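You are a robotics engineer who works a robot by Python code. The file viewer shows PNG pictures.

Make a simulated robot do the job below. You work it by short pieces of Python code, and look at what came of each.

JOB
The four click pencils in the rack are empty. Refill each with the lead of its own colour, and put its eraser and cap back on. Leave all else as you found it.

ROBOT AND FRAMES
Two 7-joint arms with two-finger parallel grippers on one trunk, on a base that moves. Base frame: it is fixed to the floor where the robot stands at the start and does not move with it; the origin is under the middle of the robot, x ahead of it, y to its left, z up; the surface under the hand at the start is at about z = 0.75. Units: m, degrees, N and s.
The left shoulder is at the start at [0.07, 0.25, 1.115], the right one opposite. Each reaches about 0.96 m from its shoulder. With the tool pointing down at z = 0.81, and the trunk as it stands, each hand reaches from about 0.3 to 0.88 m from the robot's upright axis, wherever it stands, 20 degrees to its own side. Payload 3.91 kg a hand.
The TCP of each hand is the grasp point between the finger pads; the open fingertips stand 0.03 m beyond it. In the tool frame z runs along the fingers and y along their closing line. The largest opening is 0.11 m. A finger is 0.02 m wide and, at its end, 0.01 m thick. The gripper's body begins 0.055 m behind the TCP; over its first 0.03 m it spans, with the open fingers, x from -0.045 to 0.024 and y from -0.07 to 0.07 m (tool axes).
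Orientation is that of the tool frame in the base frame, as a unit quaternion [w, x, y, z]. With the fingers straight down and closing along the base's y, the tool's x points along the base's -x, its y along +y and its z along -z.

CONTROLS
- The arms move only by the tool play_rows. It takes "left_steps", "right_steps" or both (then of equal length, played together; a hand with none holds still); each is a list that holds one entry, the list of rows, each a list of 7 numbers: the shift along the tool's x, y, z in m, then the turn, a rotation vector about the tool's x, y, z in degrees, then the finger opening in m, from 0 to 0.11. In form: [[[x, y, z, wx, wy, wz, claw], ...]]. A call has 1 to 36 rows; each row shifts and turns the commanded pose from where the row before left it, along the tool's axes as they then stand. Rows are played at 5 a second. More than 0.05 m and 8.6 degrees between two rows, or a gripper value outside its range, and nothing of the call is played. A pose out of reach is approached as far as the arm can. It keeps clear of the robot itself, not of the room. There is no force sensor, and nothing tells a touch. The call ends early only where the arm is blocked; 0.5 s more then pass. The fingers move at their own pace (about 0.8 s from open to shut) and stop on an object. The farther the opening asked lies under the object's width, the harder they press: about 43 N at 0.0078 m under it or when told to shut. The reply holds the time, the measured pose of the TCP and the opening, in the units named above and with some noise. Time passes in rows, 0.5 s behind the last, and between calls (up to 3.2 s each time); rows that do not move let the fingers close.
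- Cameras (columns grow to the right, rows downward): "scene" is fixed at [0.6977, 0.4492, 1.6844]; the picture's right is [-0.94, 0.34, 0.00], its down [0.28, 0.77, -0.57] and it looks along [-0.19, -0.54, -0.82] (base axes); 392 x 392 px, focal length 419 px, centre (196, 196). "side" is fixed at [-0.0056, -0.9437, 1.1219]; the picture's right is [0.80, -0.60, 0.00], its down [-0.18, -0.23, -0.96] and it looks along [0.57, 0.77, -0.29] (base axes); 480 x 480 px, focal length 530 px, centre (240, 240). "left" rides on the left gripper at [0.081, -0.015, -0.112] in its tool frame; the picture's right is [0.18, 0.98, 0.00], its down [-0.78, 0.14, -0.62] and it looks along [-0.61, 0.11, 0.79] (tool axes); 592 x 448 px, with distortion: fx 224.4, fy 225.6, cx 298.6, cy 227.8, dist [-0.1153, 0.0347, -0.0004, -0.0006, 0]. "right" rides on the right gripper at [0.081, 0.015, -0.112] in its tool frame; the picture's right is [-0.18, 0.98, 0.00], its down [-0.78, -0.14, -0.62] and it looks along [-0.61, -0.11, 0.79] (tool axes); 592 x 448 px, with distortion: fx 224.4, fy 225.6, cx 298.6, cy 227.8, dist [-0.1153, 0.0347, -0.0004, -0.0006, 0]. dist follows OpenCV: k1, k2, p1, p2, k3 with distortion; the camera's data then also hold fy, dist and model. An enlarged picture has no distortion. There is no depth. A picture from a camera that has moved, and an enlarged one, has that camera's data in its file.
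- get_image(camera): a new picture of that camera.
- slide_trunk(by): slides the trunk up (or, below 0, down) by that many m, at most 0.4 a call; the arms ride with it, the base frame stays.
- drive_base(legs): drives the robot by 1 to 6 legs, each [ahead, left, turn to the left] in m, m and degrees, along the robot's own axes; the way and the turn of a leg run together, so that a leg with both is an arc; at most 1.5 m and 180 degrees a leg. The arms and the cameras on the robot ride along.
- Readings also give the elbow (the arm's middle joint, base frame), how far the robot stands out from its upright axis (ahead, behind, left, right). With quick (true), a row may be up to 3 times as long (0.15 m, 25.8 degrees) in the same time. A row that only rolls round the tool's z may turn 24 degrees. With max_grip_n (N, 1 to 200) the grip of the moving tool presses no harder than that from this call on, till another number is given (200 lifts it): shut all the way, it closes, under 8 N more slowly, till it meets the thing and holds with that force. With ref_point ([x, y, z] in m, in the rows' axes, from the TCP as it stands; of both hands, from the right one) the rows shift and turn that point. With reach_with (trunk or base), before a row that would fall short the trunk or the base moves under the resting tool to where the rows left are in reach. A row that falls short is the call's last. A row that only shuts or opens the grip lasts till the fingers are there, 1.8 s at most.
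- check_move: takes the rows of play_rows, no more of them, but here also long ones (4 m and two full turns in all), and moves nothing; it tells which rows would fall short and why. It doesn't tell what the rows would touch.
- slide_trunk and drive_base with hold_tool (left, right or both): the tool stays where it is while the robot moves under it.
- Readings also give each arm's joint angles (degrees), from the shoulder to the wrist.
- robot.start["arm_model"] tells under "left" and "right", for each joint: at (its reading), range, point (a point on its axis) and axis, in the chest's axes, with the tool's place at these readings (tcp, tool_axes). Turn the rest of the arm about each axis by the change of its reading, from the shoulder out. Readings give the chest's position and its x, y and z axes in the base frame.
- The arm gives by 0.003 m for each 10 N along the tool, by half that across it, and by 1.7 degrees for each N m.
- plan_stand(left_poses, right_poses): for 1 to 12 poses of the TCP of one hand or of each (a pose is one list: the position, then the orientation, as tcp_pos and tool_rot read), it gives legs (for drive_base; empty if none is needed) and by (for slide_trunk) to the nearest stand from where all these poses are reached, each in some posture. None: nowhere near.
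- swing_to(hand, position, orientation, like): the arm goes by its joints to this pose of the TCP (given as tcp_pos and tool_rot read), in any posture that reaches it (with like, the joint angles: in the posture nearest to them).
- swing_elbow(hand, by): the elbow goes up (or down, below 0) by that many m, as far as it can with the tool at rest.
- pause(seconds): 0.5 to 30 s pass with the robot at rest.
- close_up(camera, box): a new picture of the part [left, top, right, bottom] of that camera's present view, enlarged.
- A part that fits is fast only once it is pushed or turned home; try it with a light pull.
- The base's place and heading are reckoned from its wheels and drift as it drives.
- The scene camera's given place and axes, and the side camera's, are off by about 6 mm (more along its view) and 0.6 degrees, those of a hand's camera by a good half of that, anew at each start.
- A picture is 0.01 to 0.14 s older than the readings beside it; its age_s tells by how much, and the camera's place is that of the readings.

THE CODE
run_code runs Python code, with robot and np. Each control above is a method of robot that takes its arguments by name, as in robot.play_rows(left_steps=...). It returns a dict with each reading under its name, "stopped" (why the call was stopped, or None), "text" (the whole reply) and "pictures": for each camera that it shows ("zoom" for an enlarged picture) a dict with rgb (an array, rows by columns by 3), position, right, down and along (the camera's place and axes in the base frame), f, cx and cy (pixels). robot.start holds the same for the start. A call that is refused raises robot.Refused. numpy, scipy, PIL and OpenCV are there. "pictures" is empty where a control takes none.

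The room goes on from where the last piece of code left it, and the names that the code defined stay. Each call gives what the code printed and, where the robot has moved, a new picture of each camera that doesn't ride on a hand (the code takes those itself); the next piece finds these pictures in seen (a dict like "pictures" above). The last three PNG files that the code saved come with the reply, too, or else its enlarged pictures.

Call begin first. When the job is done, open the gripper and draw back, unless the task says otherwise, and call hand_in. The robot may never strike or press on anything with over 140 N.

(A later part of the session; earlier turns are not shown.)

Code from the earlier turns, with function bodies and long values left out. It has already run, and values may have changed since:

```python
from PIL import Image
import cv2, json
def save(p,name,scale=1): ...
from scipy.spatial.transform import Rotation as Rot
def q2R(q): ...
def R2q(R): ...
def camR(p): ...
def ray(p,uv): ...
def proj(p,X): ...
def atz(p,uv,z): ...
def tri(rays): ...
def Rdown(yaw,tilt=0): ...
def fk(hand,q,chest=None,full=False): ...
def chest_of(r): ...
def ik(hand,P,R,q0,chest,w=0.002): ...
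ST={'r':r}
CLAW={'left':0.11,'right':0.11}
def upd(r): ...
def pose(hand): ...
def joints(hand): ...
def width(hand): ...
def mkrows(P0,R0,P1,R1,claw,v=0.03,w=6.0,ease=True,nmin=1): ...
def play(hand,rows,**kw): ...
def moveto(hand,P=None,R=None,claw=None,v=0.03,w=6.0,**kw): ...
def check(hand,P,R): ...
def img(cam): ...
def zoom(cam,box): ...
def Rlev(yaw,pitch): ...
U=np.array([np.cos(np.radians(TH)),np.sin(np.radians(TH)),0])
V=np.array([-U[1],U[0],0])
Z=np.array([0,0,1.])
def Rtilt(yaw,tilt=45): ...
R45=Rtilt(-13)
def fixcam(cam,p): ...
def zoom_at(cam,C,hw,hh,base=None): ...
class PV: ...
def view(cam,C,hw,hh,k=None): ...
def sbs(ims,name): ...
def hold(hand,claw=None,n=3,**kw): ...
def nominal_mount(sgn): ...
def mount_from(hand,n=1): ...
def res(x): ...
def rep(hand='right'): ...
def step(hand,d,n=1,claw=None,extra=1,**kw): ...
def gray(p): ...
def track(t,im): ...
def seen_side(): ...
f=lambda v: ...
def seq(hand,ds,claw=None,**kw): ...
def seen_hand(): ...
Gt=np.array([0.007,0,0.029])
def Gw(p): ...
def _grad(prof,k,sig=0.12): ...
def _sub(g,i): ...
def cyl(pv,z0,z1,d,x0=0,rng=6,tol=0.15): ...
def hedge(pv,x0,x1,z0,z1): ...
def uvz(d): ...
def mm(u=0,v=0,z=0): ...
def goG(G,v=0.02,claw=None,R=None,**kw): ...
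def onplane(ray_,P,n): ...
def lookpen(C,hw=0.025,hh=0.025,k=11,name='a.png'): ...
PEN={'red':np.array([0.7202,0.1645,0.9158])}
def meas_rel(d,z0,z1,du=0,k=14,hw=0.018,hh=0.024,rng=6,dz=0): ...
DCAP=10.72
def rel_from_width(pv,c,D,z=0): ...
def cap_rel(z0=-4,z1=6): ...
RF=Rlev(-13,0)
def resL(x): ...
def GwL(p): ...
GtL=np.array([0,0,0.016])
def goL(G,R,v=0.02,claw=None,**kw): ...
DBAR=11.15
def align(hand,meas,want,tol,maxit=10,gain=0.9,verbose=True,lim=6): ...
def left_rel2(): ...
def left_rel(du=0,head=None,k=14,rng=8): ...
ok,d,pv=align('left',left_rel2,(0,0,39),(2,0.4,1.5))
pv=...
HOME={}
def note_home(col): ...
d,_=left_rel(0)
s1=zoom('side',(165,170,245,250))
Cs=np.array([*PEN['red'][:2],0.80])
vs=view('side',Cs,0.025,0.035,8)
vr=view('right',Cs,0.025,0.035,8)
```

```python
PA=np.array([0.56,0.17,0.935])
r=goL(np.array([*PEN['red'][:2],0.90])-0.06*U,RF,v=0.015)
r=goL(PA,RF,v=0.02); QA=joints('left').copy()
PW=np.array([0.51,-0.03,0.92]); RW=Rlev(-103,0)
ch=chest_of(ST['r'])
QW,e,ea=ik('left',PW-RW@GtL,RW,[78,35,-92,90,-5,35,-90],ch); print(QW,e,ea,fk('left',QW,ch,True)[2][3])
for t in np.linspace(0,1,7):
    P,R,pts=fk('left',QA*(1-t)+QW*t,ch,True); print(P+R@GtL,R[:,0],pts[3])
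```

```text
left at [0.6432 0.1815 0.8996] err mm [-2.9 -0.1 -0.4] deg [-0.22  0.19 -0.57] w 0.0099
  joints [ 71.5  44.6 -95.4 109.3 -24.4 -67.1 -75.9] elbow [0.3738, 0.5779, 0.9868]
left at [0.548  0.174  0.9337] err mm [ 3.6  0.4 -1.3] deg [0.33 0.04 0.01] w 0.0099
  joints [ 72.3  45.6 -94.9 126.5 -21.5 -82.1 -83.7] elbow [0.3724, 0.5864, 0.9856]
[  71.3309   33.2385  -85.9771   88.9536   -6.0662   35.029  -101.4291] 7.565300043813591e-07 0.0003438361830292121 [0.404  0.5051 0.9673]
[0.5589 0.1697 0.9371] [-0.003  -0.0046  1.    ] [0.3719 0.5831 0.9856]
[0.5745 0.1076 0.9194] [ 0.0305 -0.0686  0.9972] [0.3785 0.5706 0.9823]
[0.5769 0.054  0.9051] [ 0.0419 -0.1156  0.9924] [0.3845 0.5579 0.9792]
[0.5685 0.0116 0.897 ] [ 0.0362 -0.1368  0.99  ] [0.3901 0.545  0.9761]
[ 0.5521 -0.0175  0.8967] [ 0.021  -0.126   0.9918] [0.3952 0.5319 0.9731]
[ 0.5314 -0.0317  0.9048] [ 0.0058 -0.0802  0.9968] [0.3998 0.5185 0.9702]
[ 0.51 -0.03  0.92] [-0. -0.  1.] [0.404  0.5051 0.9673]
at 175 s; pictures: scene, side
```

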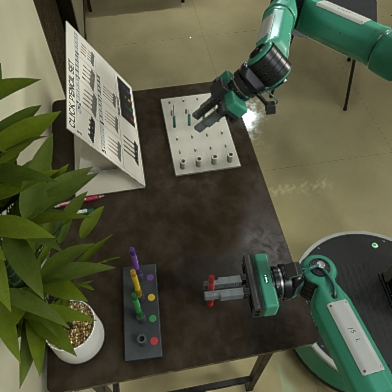

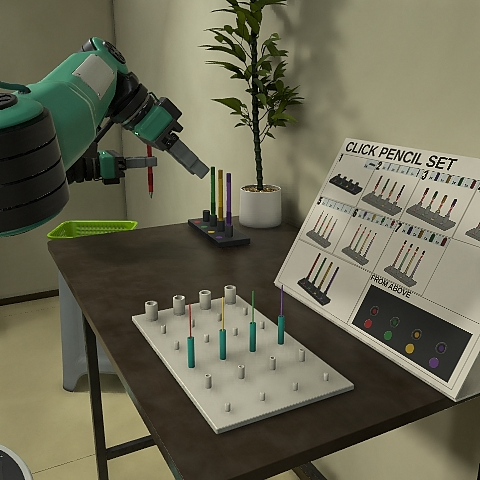

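```python
def swingL(G,R,q):
    r=upd(robot.swing_to(hand='left',position=[float(x) for x in np.array(G)-R@GtL],orientation=[float(x) for x in R2q(R)],like=[float(x) for x in q]))
    P1,R1=pose('left'); print('left',P1+R1@GtL,np.degrees(Rot.from_matrix(R1@R.T).as_rotvec()).round(2),joints('left'),r['left_elbow'],width('left')); return r
r=swingL(PW,RW,QW)
BT=PW+mm(0,0,39)   # top of the barrel
r=goG(BT+mm(-60,-60,30),v=0.025)
r=goG(BT+mm(-35,0,10),v=0.015)
vr,vl,G=lookpen(BT+mm(0,0,5))
save(img('left'),'b.png',1.5); save(img('right'),'c.png',1.5)
```

```text
left [ 0.5099 -0.0299  0.9203] [-0.14  0.3  -0.15] [  71.5   33.5  -86.2   89.7   -5.7   34.7 -101.8] [0.4022, 0.5067, 0.9689] 0.0099
right at [ 0.4227 -0.0702  1.016 ] err mm [-0.2  1.3  1.5] deg [ 0.26 -0.26 -0.3 ] w 0.0318
right at [ 0.4627 -0.0185  0.9935] err mm [ 2.   0.1 -1. ] deg [-0.18  0.2  -0.  ] w 0.0318
at 182 s; pictures: scene, side, a.png, b.png, c.png
```

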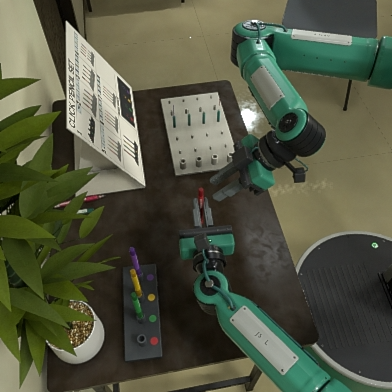

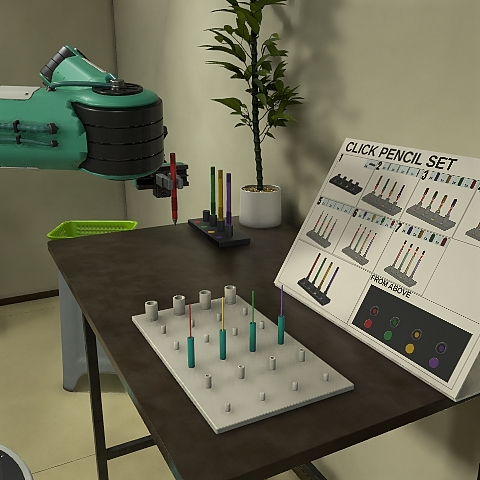

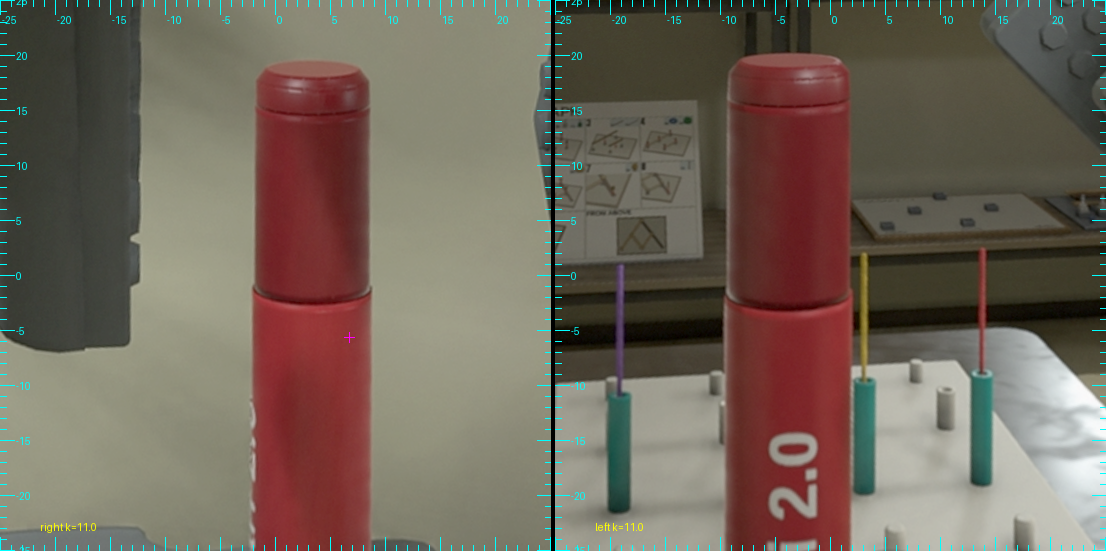

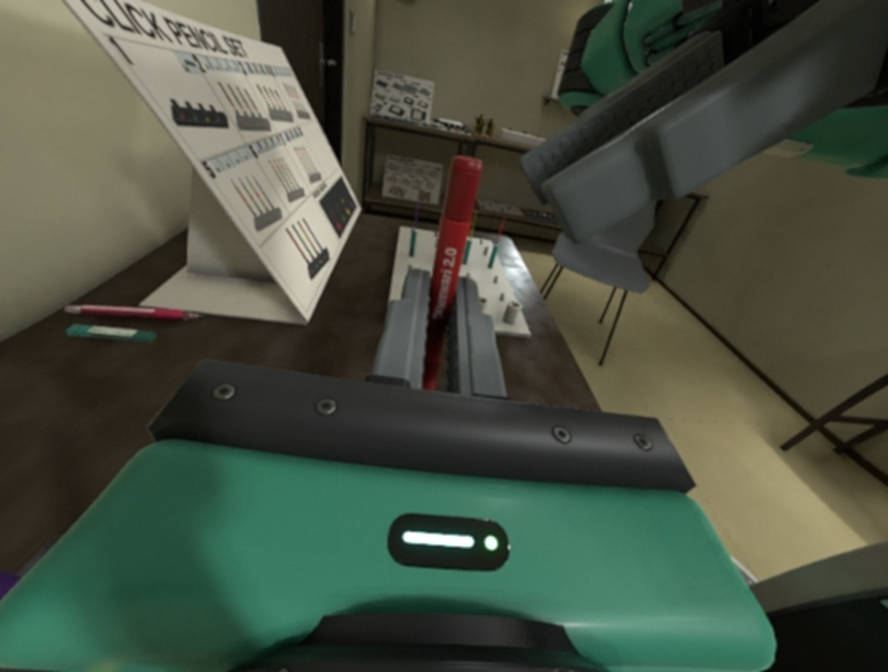

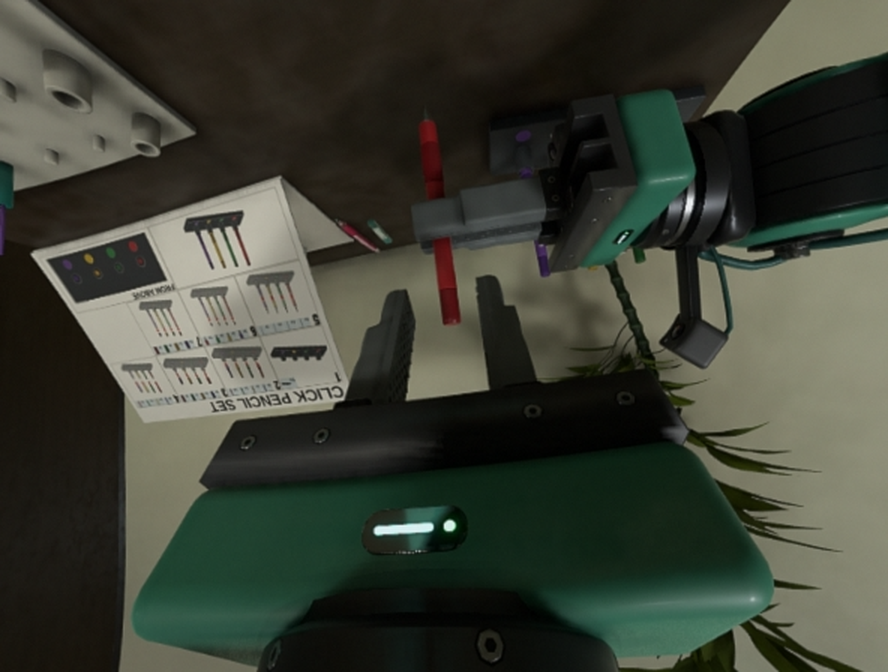

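```python
def posedict(p): return {k:np.array(p[k]).copy() for k in ('position','right','down','along')}
LV=posedict(img('left')); RV=posedict(img('right'))
LBASE=img('left'); RBASE=img('right'); LBASE.update(LV); RBASE.update(RV)
def fixedview(cam,C,hw,hh,k,n):
    vp,base=(LV,LBASE) if cam=='left' else (RV,RBASE)
    z=zoom_at(cam,C,hw,hh,base); z.update(vp); return PV(z,C,hw,hh,k,n=n.copy())
LC=GwL(LBASE)+mm(0,0,39.3)      # barrel top in the left camera's own steady frame
RC=Gw(RBASE)
def lview(dz=0,hw=0.016,hh=0.022,k=16): return fixedview('left',LC+mm(0,0,dz),hw,hh,k,-V)
def rview(dz=0,du=0,hw=0.016,hh=0.022,k=16): return fixedview('right',RC+mm(du,0,dz),hw,hh,k,U)
def cap_rel(du=0,dz=0,rng=6):
    pv=rview(dz,du); c=cyl(pv,-4,6,DCAP,rng=rng); X=rel_from_width(pv,c,DCAP)
    zb=hedge(pv,c[0]-1,c[0]+1,-16,-3); S=onplane(pv.ray(c[0],zb),X-U*0.0054,U)
    d=uvz(X-RC); d[2]=uvz(S-RC)[2]; return d,pv
d,pv=cap_rel(35,2); print(d)
step('right',mm(*(d-np.array([-1,0,-7.5]))),n=7)
ok,d,pv=align('right',cap_rel,(-1,0,-7.5),(1.5,0.35,1.0))
sbs([pv.draw([(0,0)]),lview(5).draw([(0,-5)])],'a.png')
```

```text
[37.4106 -0.5944 -6.9813]
0 [-1.44 -0.22 -7.08]
at 184 s; pictures: scene, side, a.png
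```

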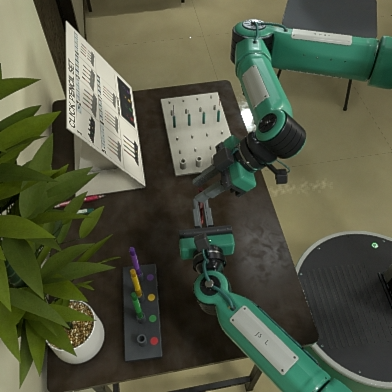

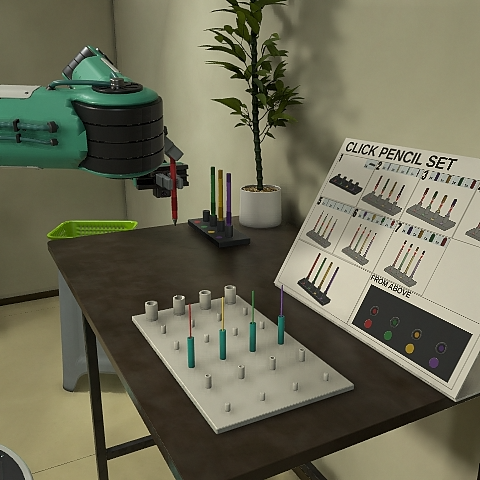

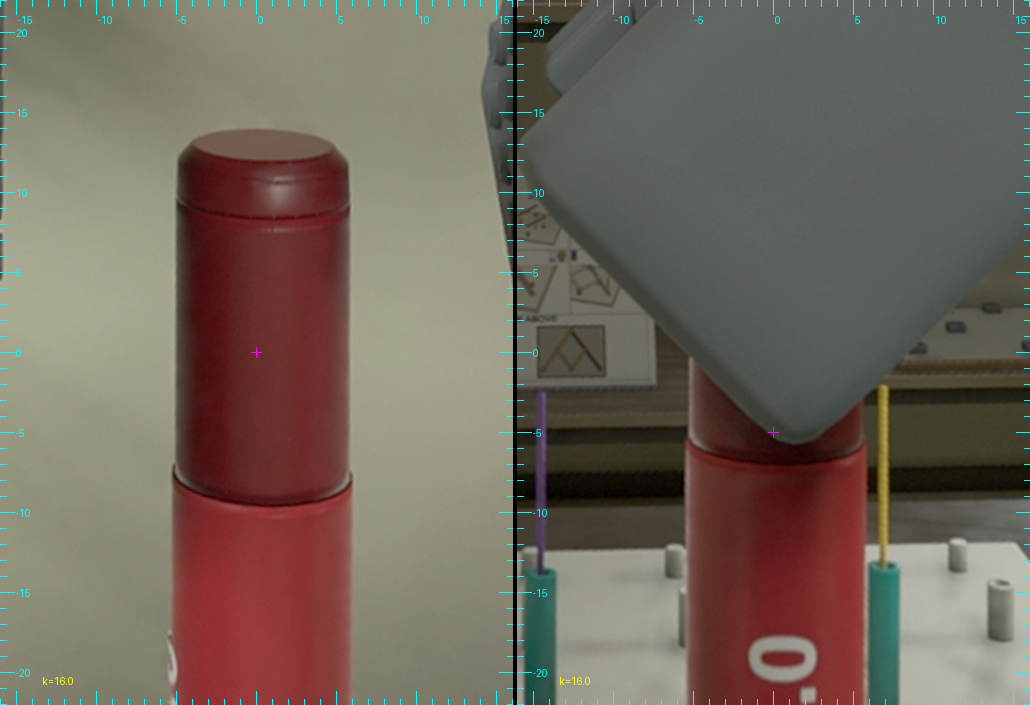

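```python
hold('right',0.0,1,max_grip_n=25); hold('right',0.0,2); print(width('right'))
a0=[rview().draw([(0,0)]),lview(5).draw([(0,-5)])]
step('right',mm(0,0,4),n=4,extra=2)
sbs(a0,'a.png'); sbs([rview().draw([(0,0)]),lview(5).draw([(0,-5)])],'b.png'); print(width('right'),width('left'))
```

```text
0.0098
0.0098 0.0099
at 187 s; pictures: scene, side, a.png, b.png
```

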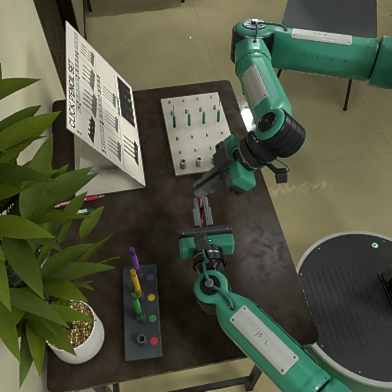

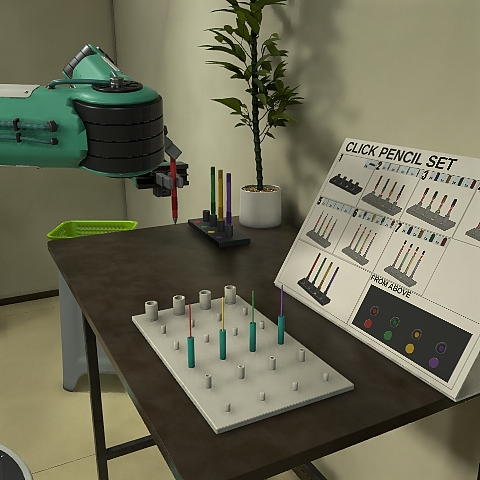

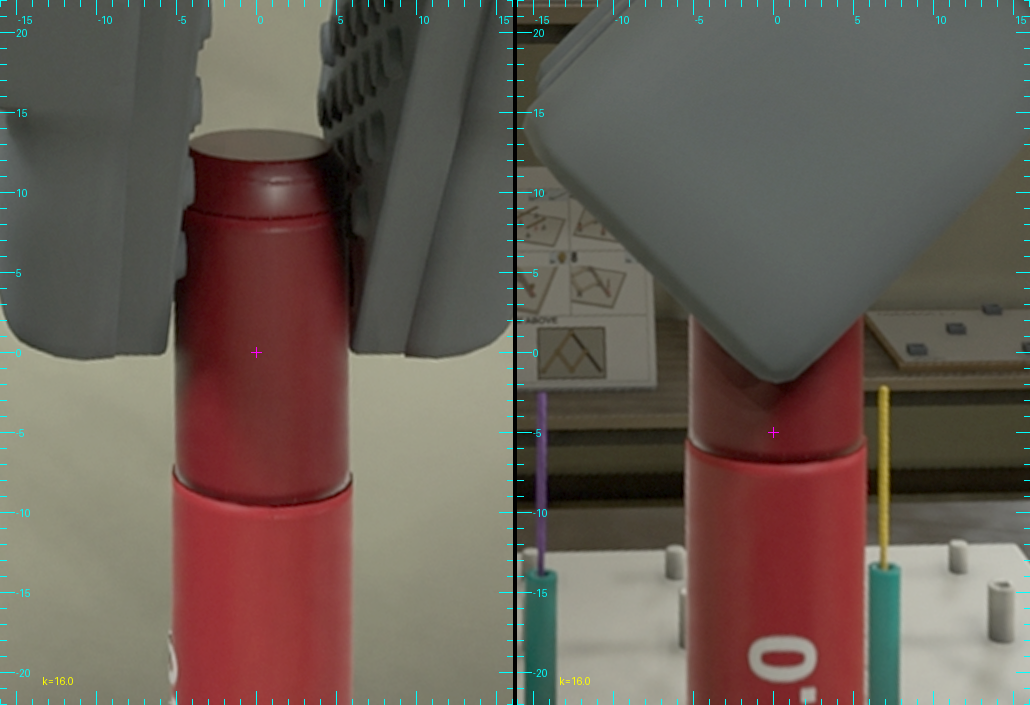

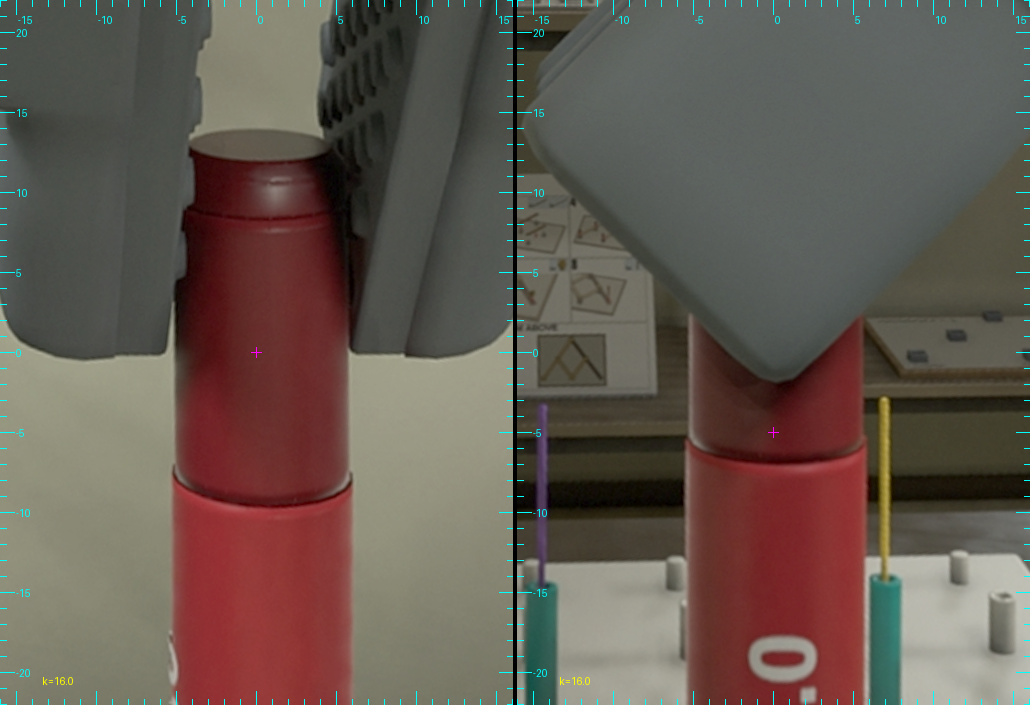

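```python
ref=lview(5); refg=cv2.cvtColor(ref.im,cv2.COLOR_RGB2GRAY).astype(np.float32)
def corner_z(pv,z0=-6,z1=20): return hedge(pv,-0.5,0.7,z0,z1)
for i in range(3):
    step('right',mm(0,0,2),n=2,extra=1)
    pl_=lview(5); pr_=rview()
    diff=np.abs(pl_.im[300:480,200:330].astype(float)-ref.im[300:480,200:330]).mean()
    print(i,diff,pose('right')[0],pose('left')[0])
    if diff>6: break
sbs([pr_.draw([(0,0)]),pl_.draw([(0,-5)])],'a.png')
```

```text
0 35.42025641025641 [ 0.4997 -0.026   1.    ] [ 0.5156 -0.0135  0.9208]
at 188 s; pictures: scene, side, a.png
```

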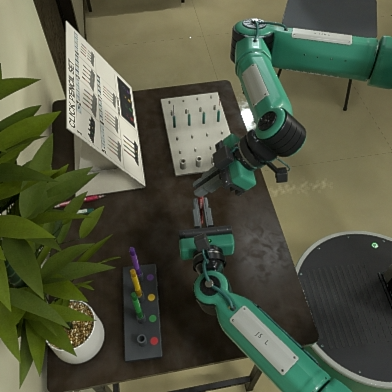

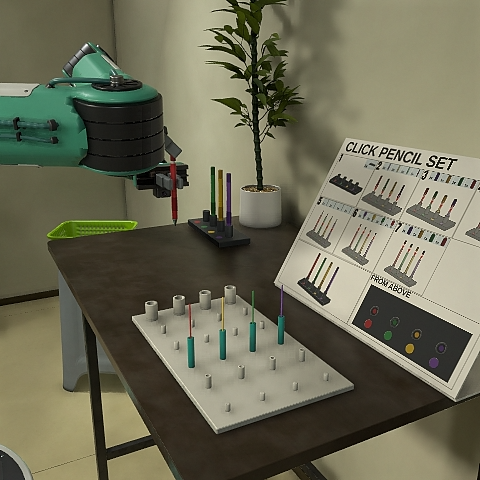

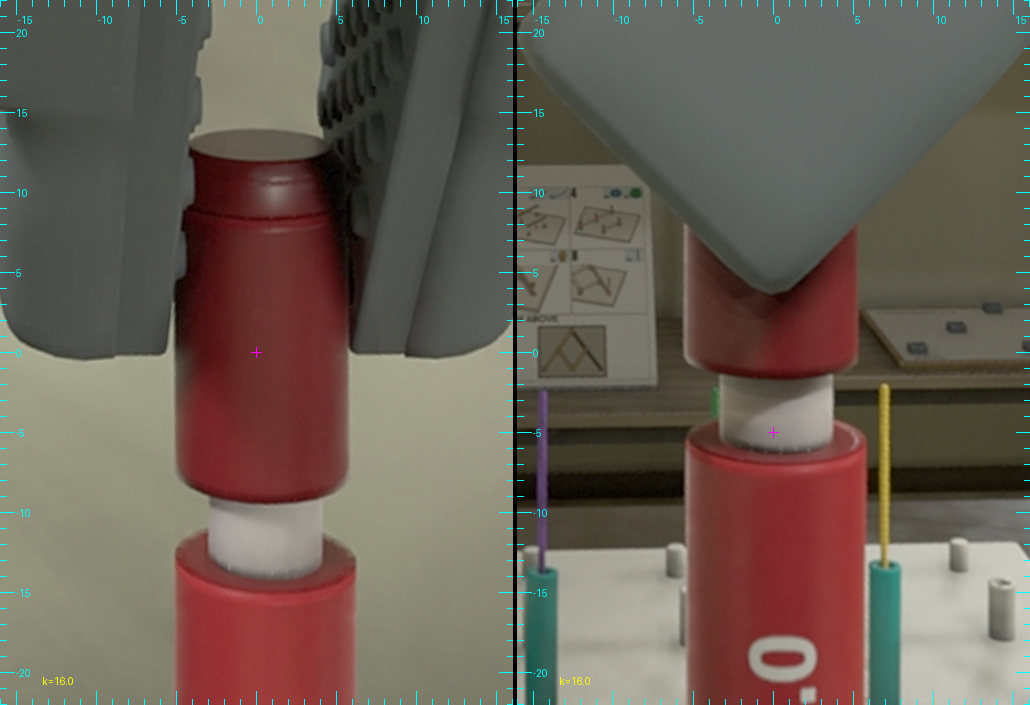

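```python
step('right',mm(0,0,20),n=10)
sbs([rview(-14,hh=0.026).draw([(0,14)]),lview(12,hh=0.026).draw([(0,-12)])],'a.png')
```

```text
at 190 s; pictures: scene, side, a.png
```

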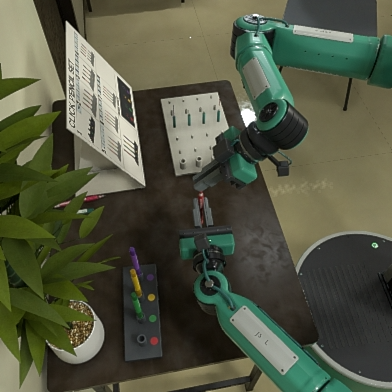

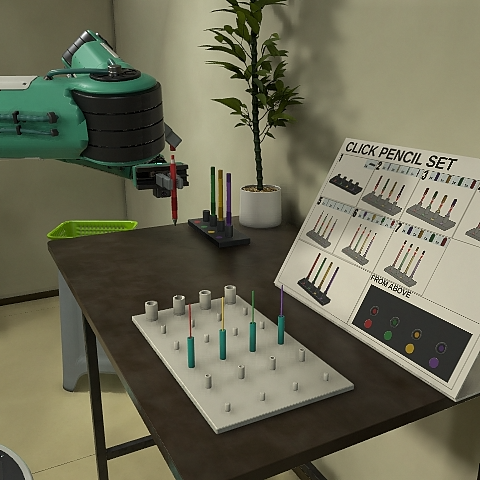

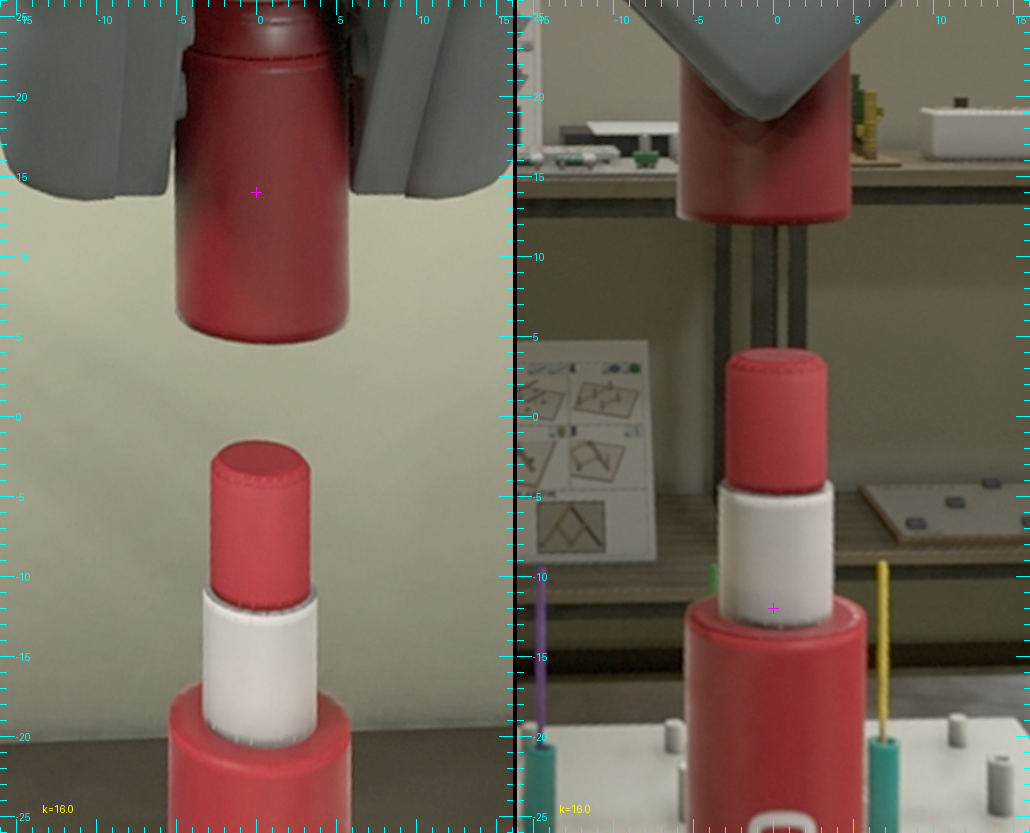

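```python
PEG=np.array([0.2987,-0.516,0.766])
def via(pts,v=0.035,claw=None):
    """right hand: corner point G through the given points, steady orientation"""
    P0,R0=pose('right'); claw=CLAW['right'] if claw is None else claw; rows=[]
    for G in pts:
        P1=np.array(G)-R45@Gt; rows+=mkrows(P0,R0,P1,R45,claw,v); P0,R0=P1,R45
    r=play('right',rows); P,R=pose('right'); print('G',P+R@Gt,'err',uvz(P+R@Gt-np.array(pts[-1])).round(1),'deg',np.degrees(Rot.from_matrix(R@R45.T).as_rotvec()).round(2),joints('right'),'w',width('right'))
    return r
via([(0.44,-0.22,0.98),PEG+mm(0,0,140)])
via([PEG+mm(0,0,30)],v=0.02)
def sview(C,hw=0.016,hh=0.022,k=16): return view('side',C,hw,hh,k)
sbs([rview(-18,hh=0.026).draw([(0,18)]),sview(PEG+mm(0,0,12),hh=0.026).draw()],'a.png'); save(img('right'),'b.png',1.5)
```

```text
G [ 0.2984 -0.5157  0.9058] err [-0.4  0.2 -0.2] deg [-0.1   0.4   0.13] [  69.4  103.4  -74.   118.3 -104.9   41.7 -155.8] w 0.0098
G [ 0.3015 -0.5168  0.7965] err [ 2.9 -0.1  0.5] deg [-0.16  0.04 -0.12] [  67.9   99.1  -90.3  115.3 -125.    27.5 -141.8] w 0.0098
at 198 s; pictures: scene, side, a.png, b.png
```

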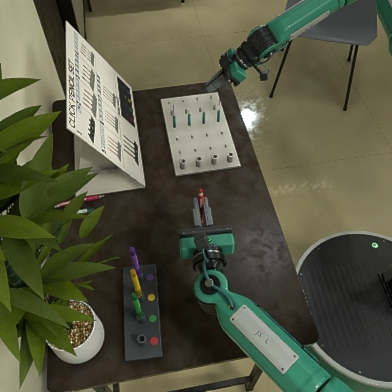

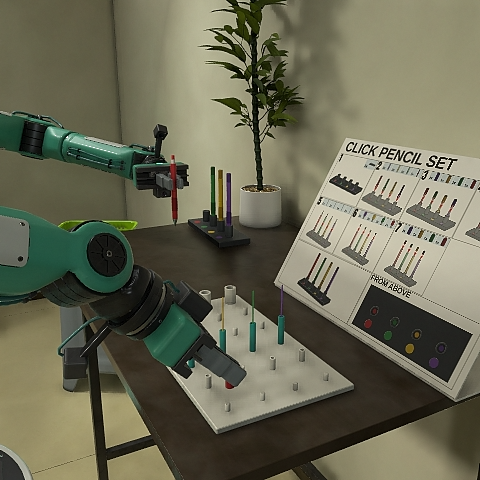

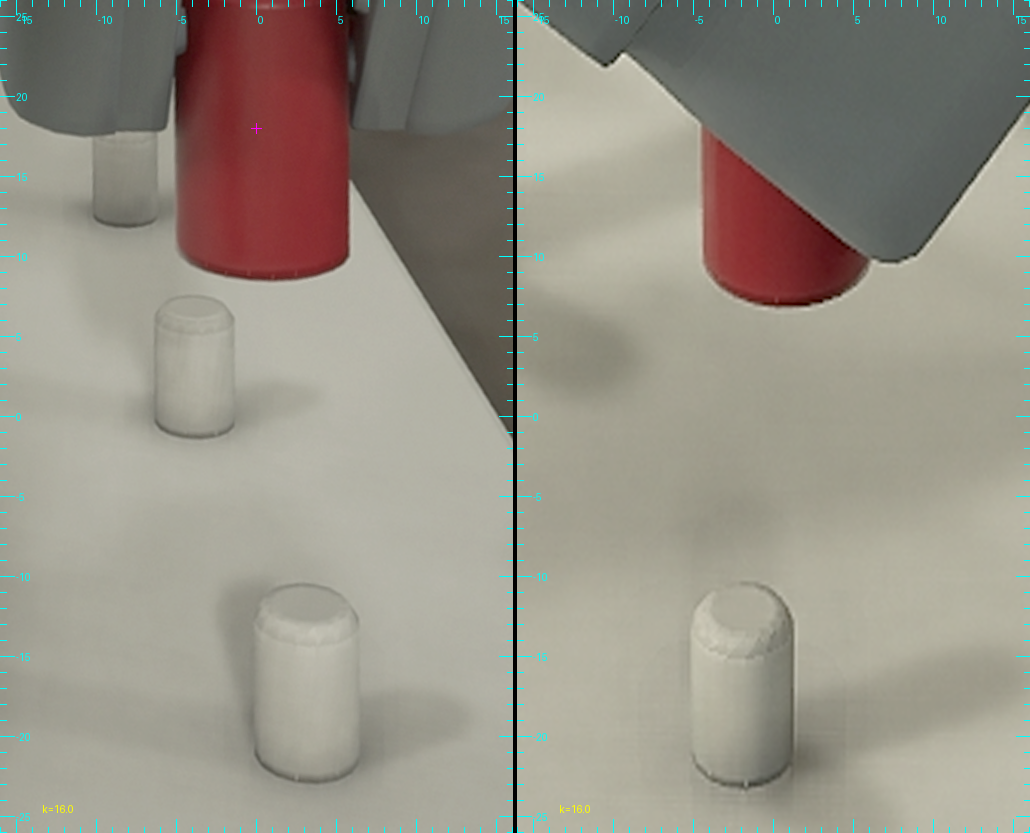

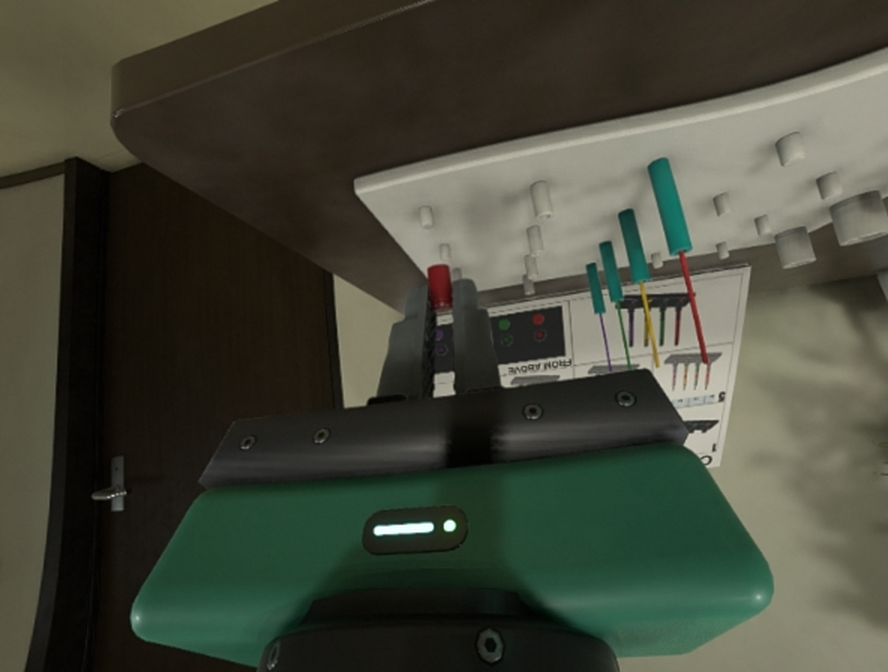

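```python
def solve2(items):
    """items: (pv, x_held, x_target); horizontal shift (u,v in mm) that takes the held thing to the target"""
    A_=[];b_=[]
    for pv,xh,xt in items:
        los=pv.pt((xh+xt)/2,0)-pv.p['position']; los[2]=0; los/=np.linalg.norm(los); t=np.cross(los,Z)
        A_.append([t@U,t@V]); b_.append((xt-xh)*(pv.a@t))
    return np.linalg.solve(np.array(A_),np.array(b_))
def satmap(pv):
    f=pv.im.astype(np.float32)+4; ch=f/f.sum(2,keepdims=True)
    return np.linalg.norm(ch-np.array([0.345,0.345,0.31]),axis=2)
def blob(pv,thr=0.09,region=None):
    m=(cv2.GaussianBlur(satmap(pv),(0,0),1.5)>thr).astype(np.uint8)
    if region is not None:
        x0,x1,z0,z1=region; m*=((pv.xs>=x0)&(pv.xs<=x1))[None,:]&((pv.zs>=z0)&(pv.zs<=z1))[:,None]
    n,lab,st,_=cv2.connectedComponentsWithStats(m); i=1+np.argmax(st[1:,4]); return lab==i
def sedge(pv,x0,x1,z0,z1):
    m=(pv.zs>=z0)&(pv.zs<=z1); prof=(255*(pv.im[m]/255.)**0.7).mean(0); g=_grad(prof,pv.k)
    idx=np.where((pv.xs>=x0)&(pv.xs<=x1))[0]; i=idx[np.argmax(g[idx])]; return pv.xs[0]+_sub(g,i)/pv.k
def elev(pv,z=0):
    o,d=pv.ray(0,z); return -d[2]/np.hypot(d[0],d[1])
SP=PEG+mm(0,0,12)
sv0=sview(SP,hh=0.026); PEGX=cyl(sv0,-20,-16,6.4,x0=-2,rng=2); print('peg side',PEGX)
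zb=hedge(sv0,PEGX[0]-.7,PEGX[0]+.7,-25,-21); PEGBASE=zb+3.2*elev(sv0,zb); print(zb,PEGBASE,elev(sv0))
def cap_in_side(sv,r=5.33):
    m=blob(sv); zs=sv.zs[m.any(1)]; zb0=zs.min(); xl0=sv.xs[m.any(0)].min()
    xl=sedge(sv,xl0-1,xl0+1,zb0+4,zb0+7); xc=xl+r
    zb=hedge(sv,xc-1.5,xc-0.3,zb0-1,zb0+1); return xc,zb+r*elev(sv,zb)
def cap_peg():
    sv=sview(SP,hh=0.026); xs_,zs_=cap_in_side(sv); h=zs_-PEGBASE
    rv=rview(-18,hh=0.026); xh=cyl(rv,12,16,DCAP,rng=2)[0]
    zc=18-7.3-h+4.5
    c=cyl(rv,zc-2,zc+1.5,6.4,x0=xh,rng=4,tol=0.08)
    d=solve2([(rv,xh,c[0]),(sv,xs_,PEGX[0])])
    return np.array([d[0],d[1],-h]),(rv,sv,c)
d,(rv,sv,c)=cap_peg(); print(d,c)
```

```text
peg side (np.float64(-1.9073125480459403), np.float64(6.37909561983532), np.float64(135.08531685270498))
-23.24996388522817 -21.011694534245386 0.6551655535192306
[ -3.9627  -2.2045 -31.3119] (np.float64(3.0806256786635338), np.float64(6.122104578454362), np.float64(48.29585735812282))
at 198 s; pictures: 494_zoom.png, 496_zoom.png, 497_zoom.png
```

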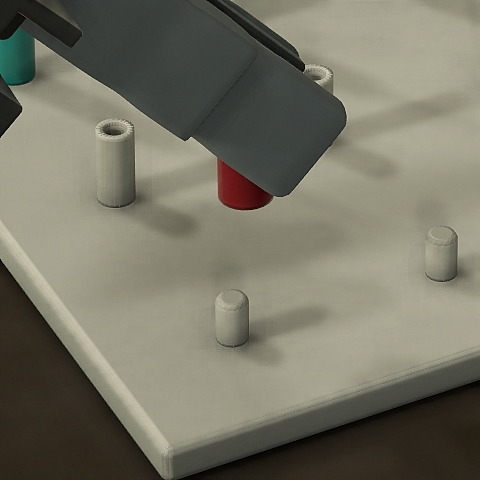

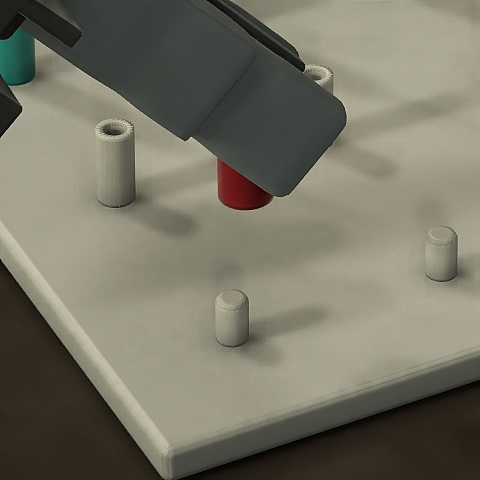

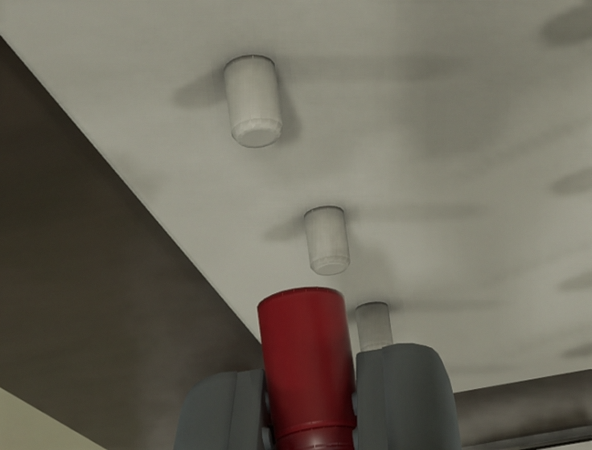

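```python
step('right',mm(d[0],d[1],d[2]+14),n=6)
ok,d,(rv,sv,c)=align('right',cap_peg,(0,0,-12.5),(0.5,0.5,1.2)); print(c)
sbs([rv.draw(),sv.draw()],'a.png')
```

```text
0 [  0.7   -1.46 -13.5 ]
1 [  0.21   1.93 -10.84]
2 [ -0.49  -1.75 -14.22]
3 [ -0.21   0.15 -10.88]
4 [ -0.15  -0.22 -12.23]
(np.float64(0.6740815187119757), np.float64(6.0007284076243845), np.float64(50.78777003313138))
at 202 s; pictures: scene, side, a.png
```

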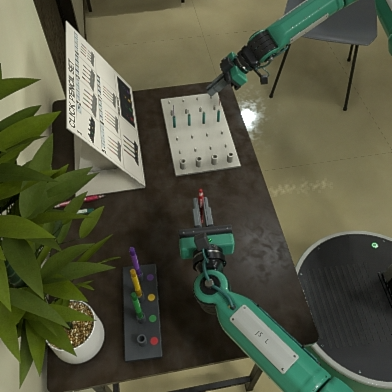

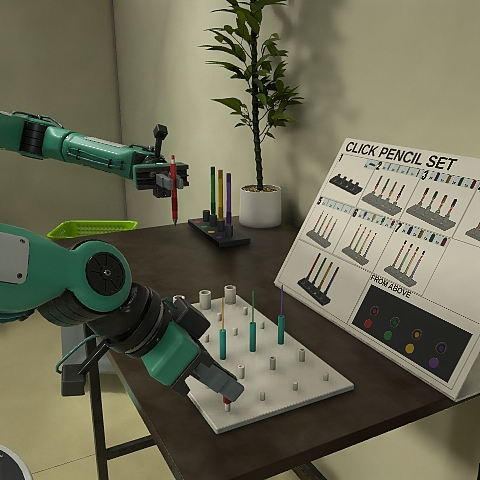

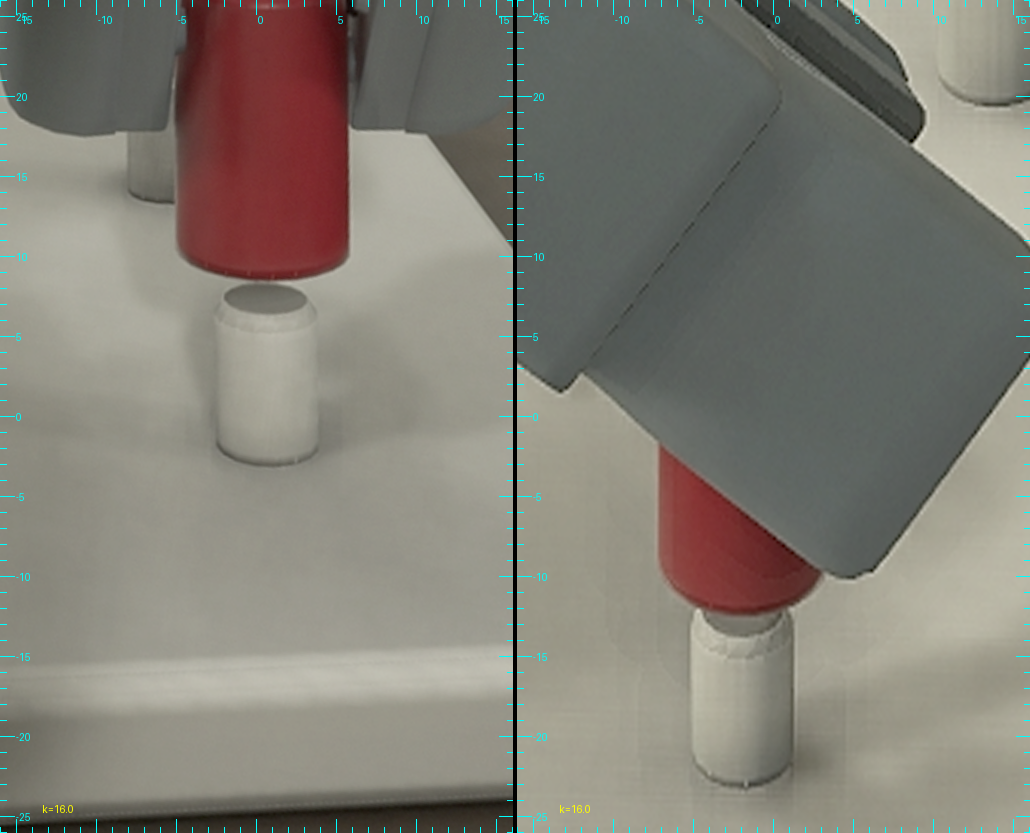

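```python
step('right',mm(0,0,-6),n=6)
sv=sview(SP,hh=0.026); x_,z_=cap_in_side(sv); print(x_-PEGX[0],z_-PEGBASE)
a0=[rview(-18,hh=0.026).draw(),sv.draw()]; sbs(a0,'a.png')
if z_-PEGBASE<8:
    step('right',mm(0,0,-(z_-PEGBASE-0.8)),n=5)
    sv=sview(SP,hh=0.026); x_,z_=cap_in_side(sv); print(x_-PEGX[0],z_-PEGBASE)
    sbs([rview(-18,hh=0.026).draw(),sv.draw()],'b.png')
```

```text
0.29640696565620495 7.004104693516087
0.3797389936008013 0.3227757769703459
at 205 s; pictures: scene, side, a.png, b.png
```

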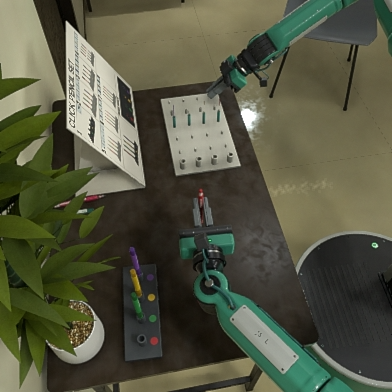

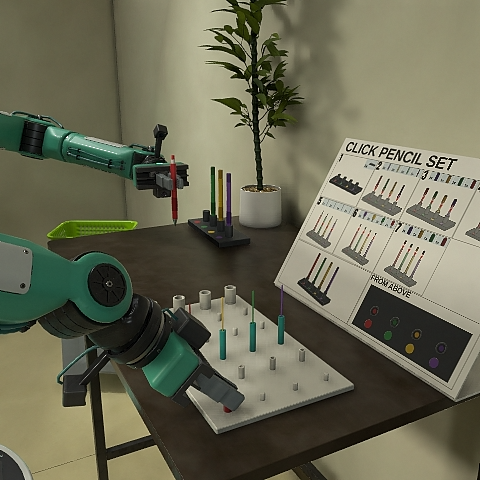

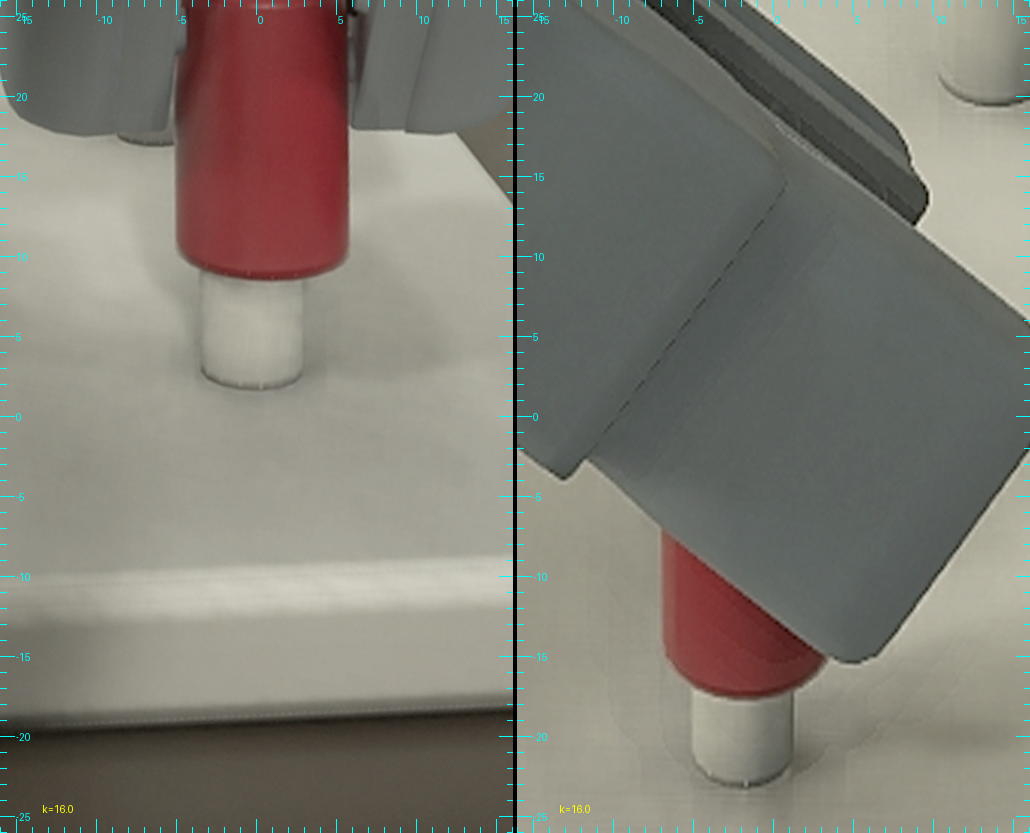

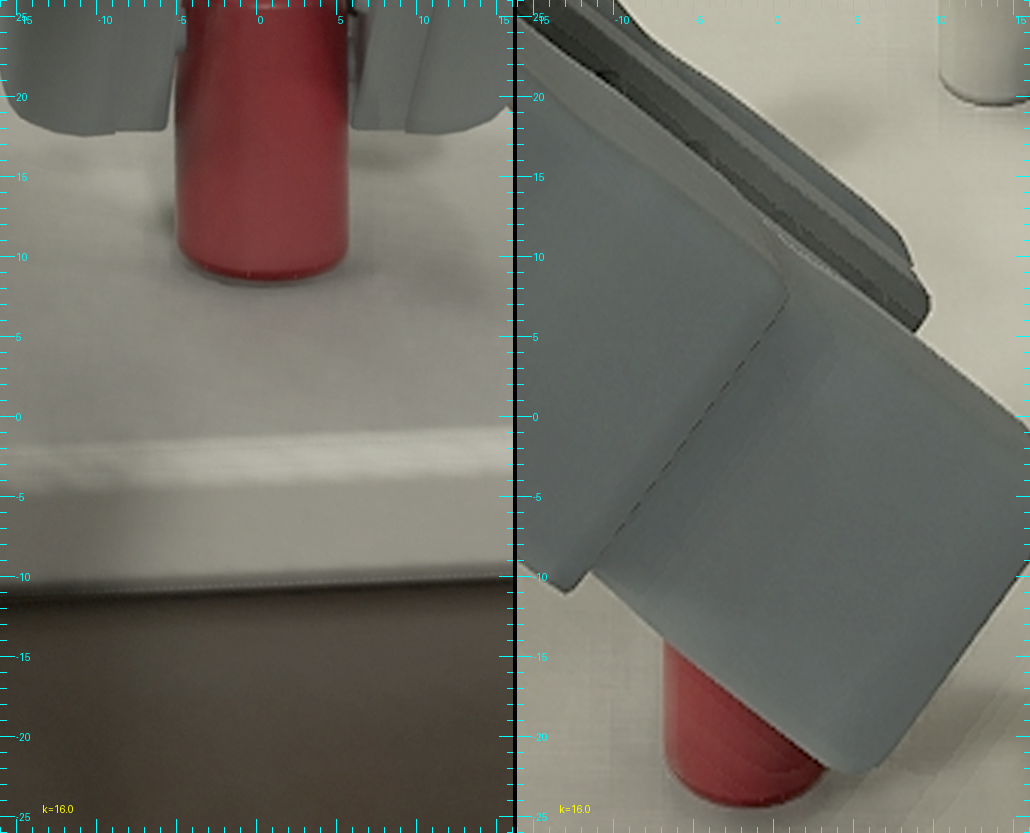

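```python
def Gnow(): P,R=pose('right'); return P+R@Gt
G_PEG=Gnow(); print(G_PEG)
hold('right',0.026,4)
step('right',mm(0,0,25),n=6)
sbs([rview(-18,hh=0.026).draw(),sview(SP,hh=0.026).draw()],'a.png')
G_PEN=np.array([0.4997,-0.026,1.000])+R45@Gt-mm(0,0,5.3+7.1)-mm(1.4,0,0)   # where G would be at the barrel's top
print(G_PEN)
def to_pen(h,du=-25):
    via([Gnow()*[1,1,0]+[0,0,0.93],(0.44,-0.22,0.985),G_PEN+mm(du,-30,max(h,28)+5)])
    via([G_PEN+mm(du,0,h)],v=0.015)
to_pen(20,-15)
def er_rel(du=0,dz=0,zb=0,rng=5):
    """eraser on the pencil: u,v of the axis and z of the head's foot; zb = expected z of that foot about G"""
    pv=rview(dz,du,hh=0.026); o=zb-dz
    c=cyl(pv,o-20,o-13,DBAR,rng=rng,tol=0.1); X=rel_from_width(pv,c,DBAR)
    c2=cyl(pv,o+2,o+5.5,6.2*c[1]/DBAR,x0=c[0],rng=1,tol=0.08)
    X2=onplane(pv.ray(c2[0],o+4),X,U)
    z=hedge(pv,c2[0]-1,c2[0]+1,o-5,o+3); S=onplane(pv.ray(c2[0],z),X-U*0.0031,U)
    d=uvz(X2-RC); d[2]=uvz(S-RC)[2]; return d,pv
d,pv=er_rel(15,-15,-12); print(d); sbs([pv.draw([(0,15)]),lview(12,hh=0.026).draw()],'b.png')
```

```text
[ 0.2962 -0.5183  0.7675]
[ 0.5135 -0.0292  0.9621]
G [ 0.491  -0.0583  0.998 ] err [-0.4 -3.4  2.9] deg [-0.   -0.34 -0.28] [  87.1   30.4  -73.6  119.6 -131.3  100.1 -100. ] w 0.0259
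G [ 0.4982 -0.025   0.9807] err [-0.9  0.7 -1.4] deg [0.03 0.17 0.08] [  86.4   25.6  -75.7  117.2 -133.   100.4  -97.8] w 0.0259
[ 20.9078  -3.1034 -13.3119]
at 216 s; pictures: scene, side, a.png, b.png
```

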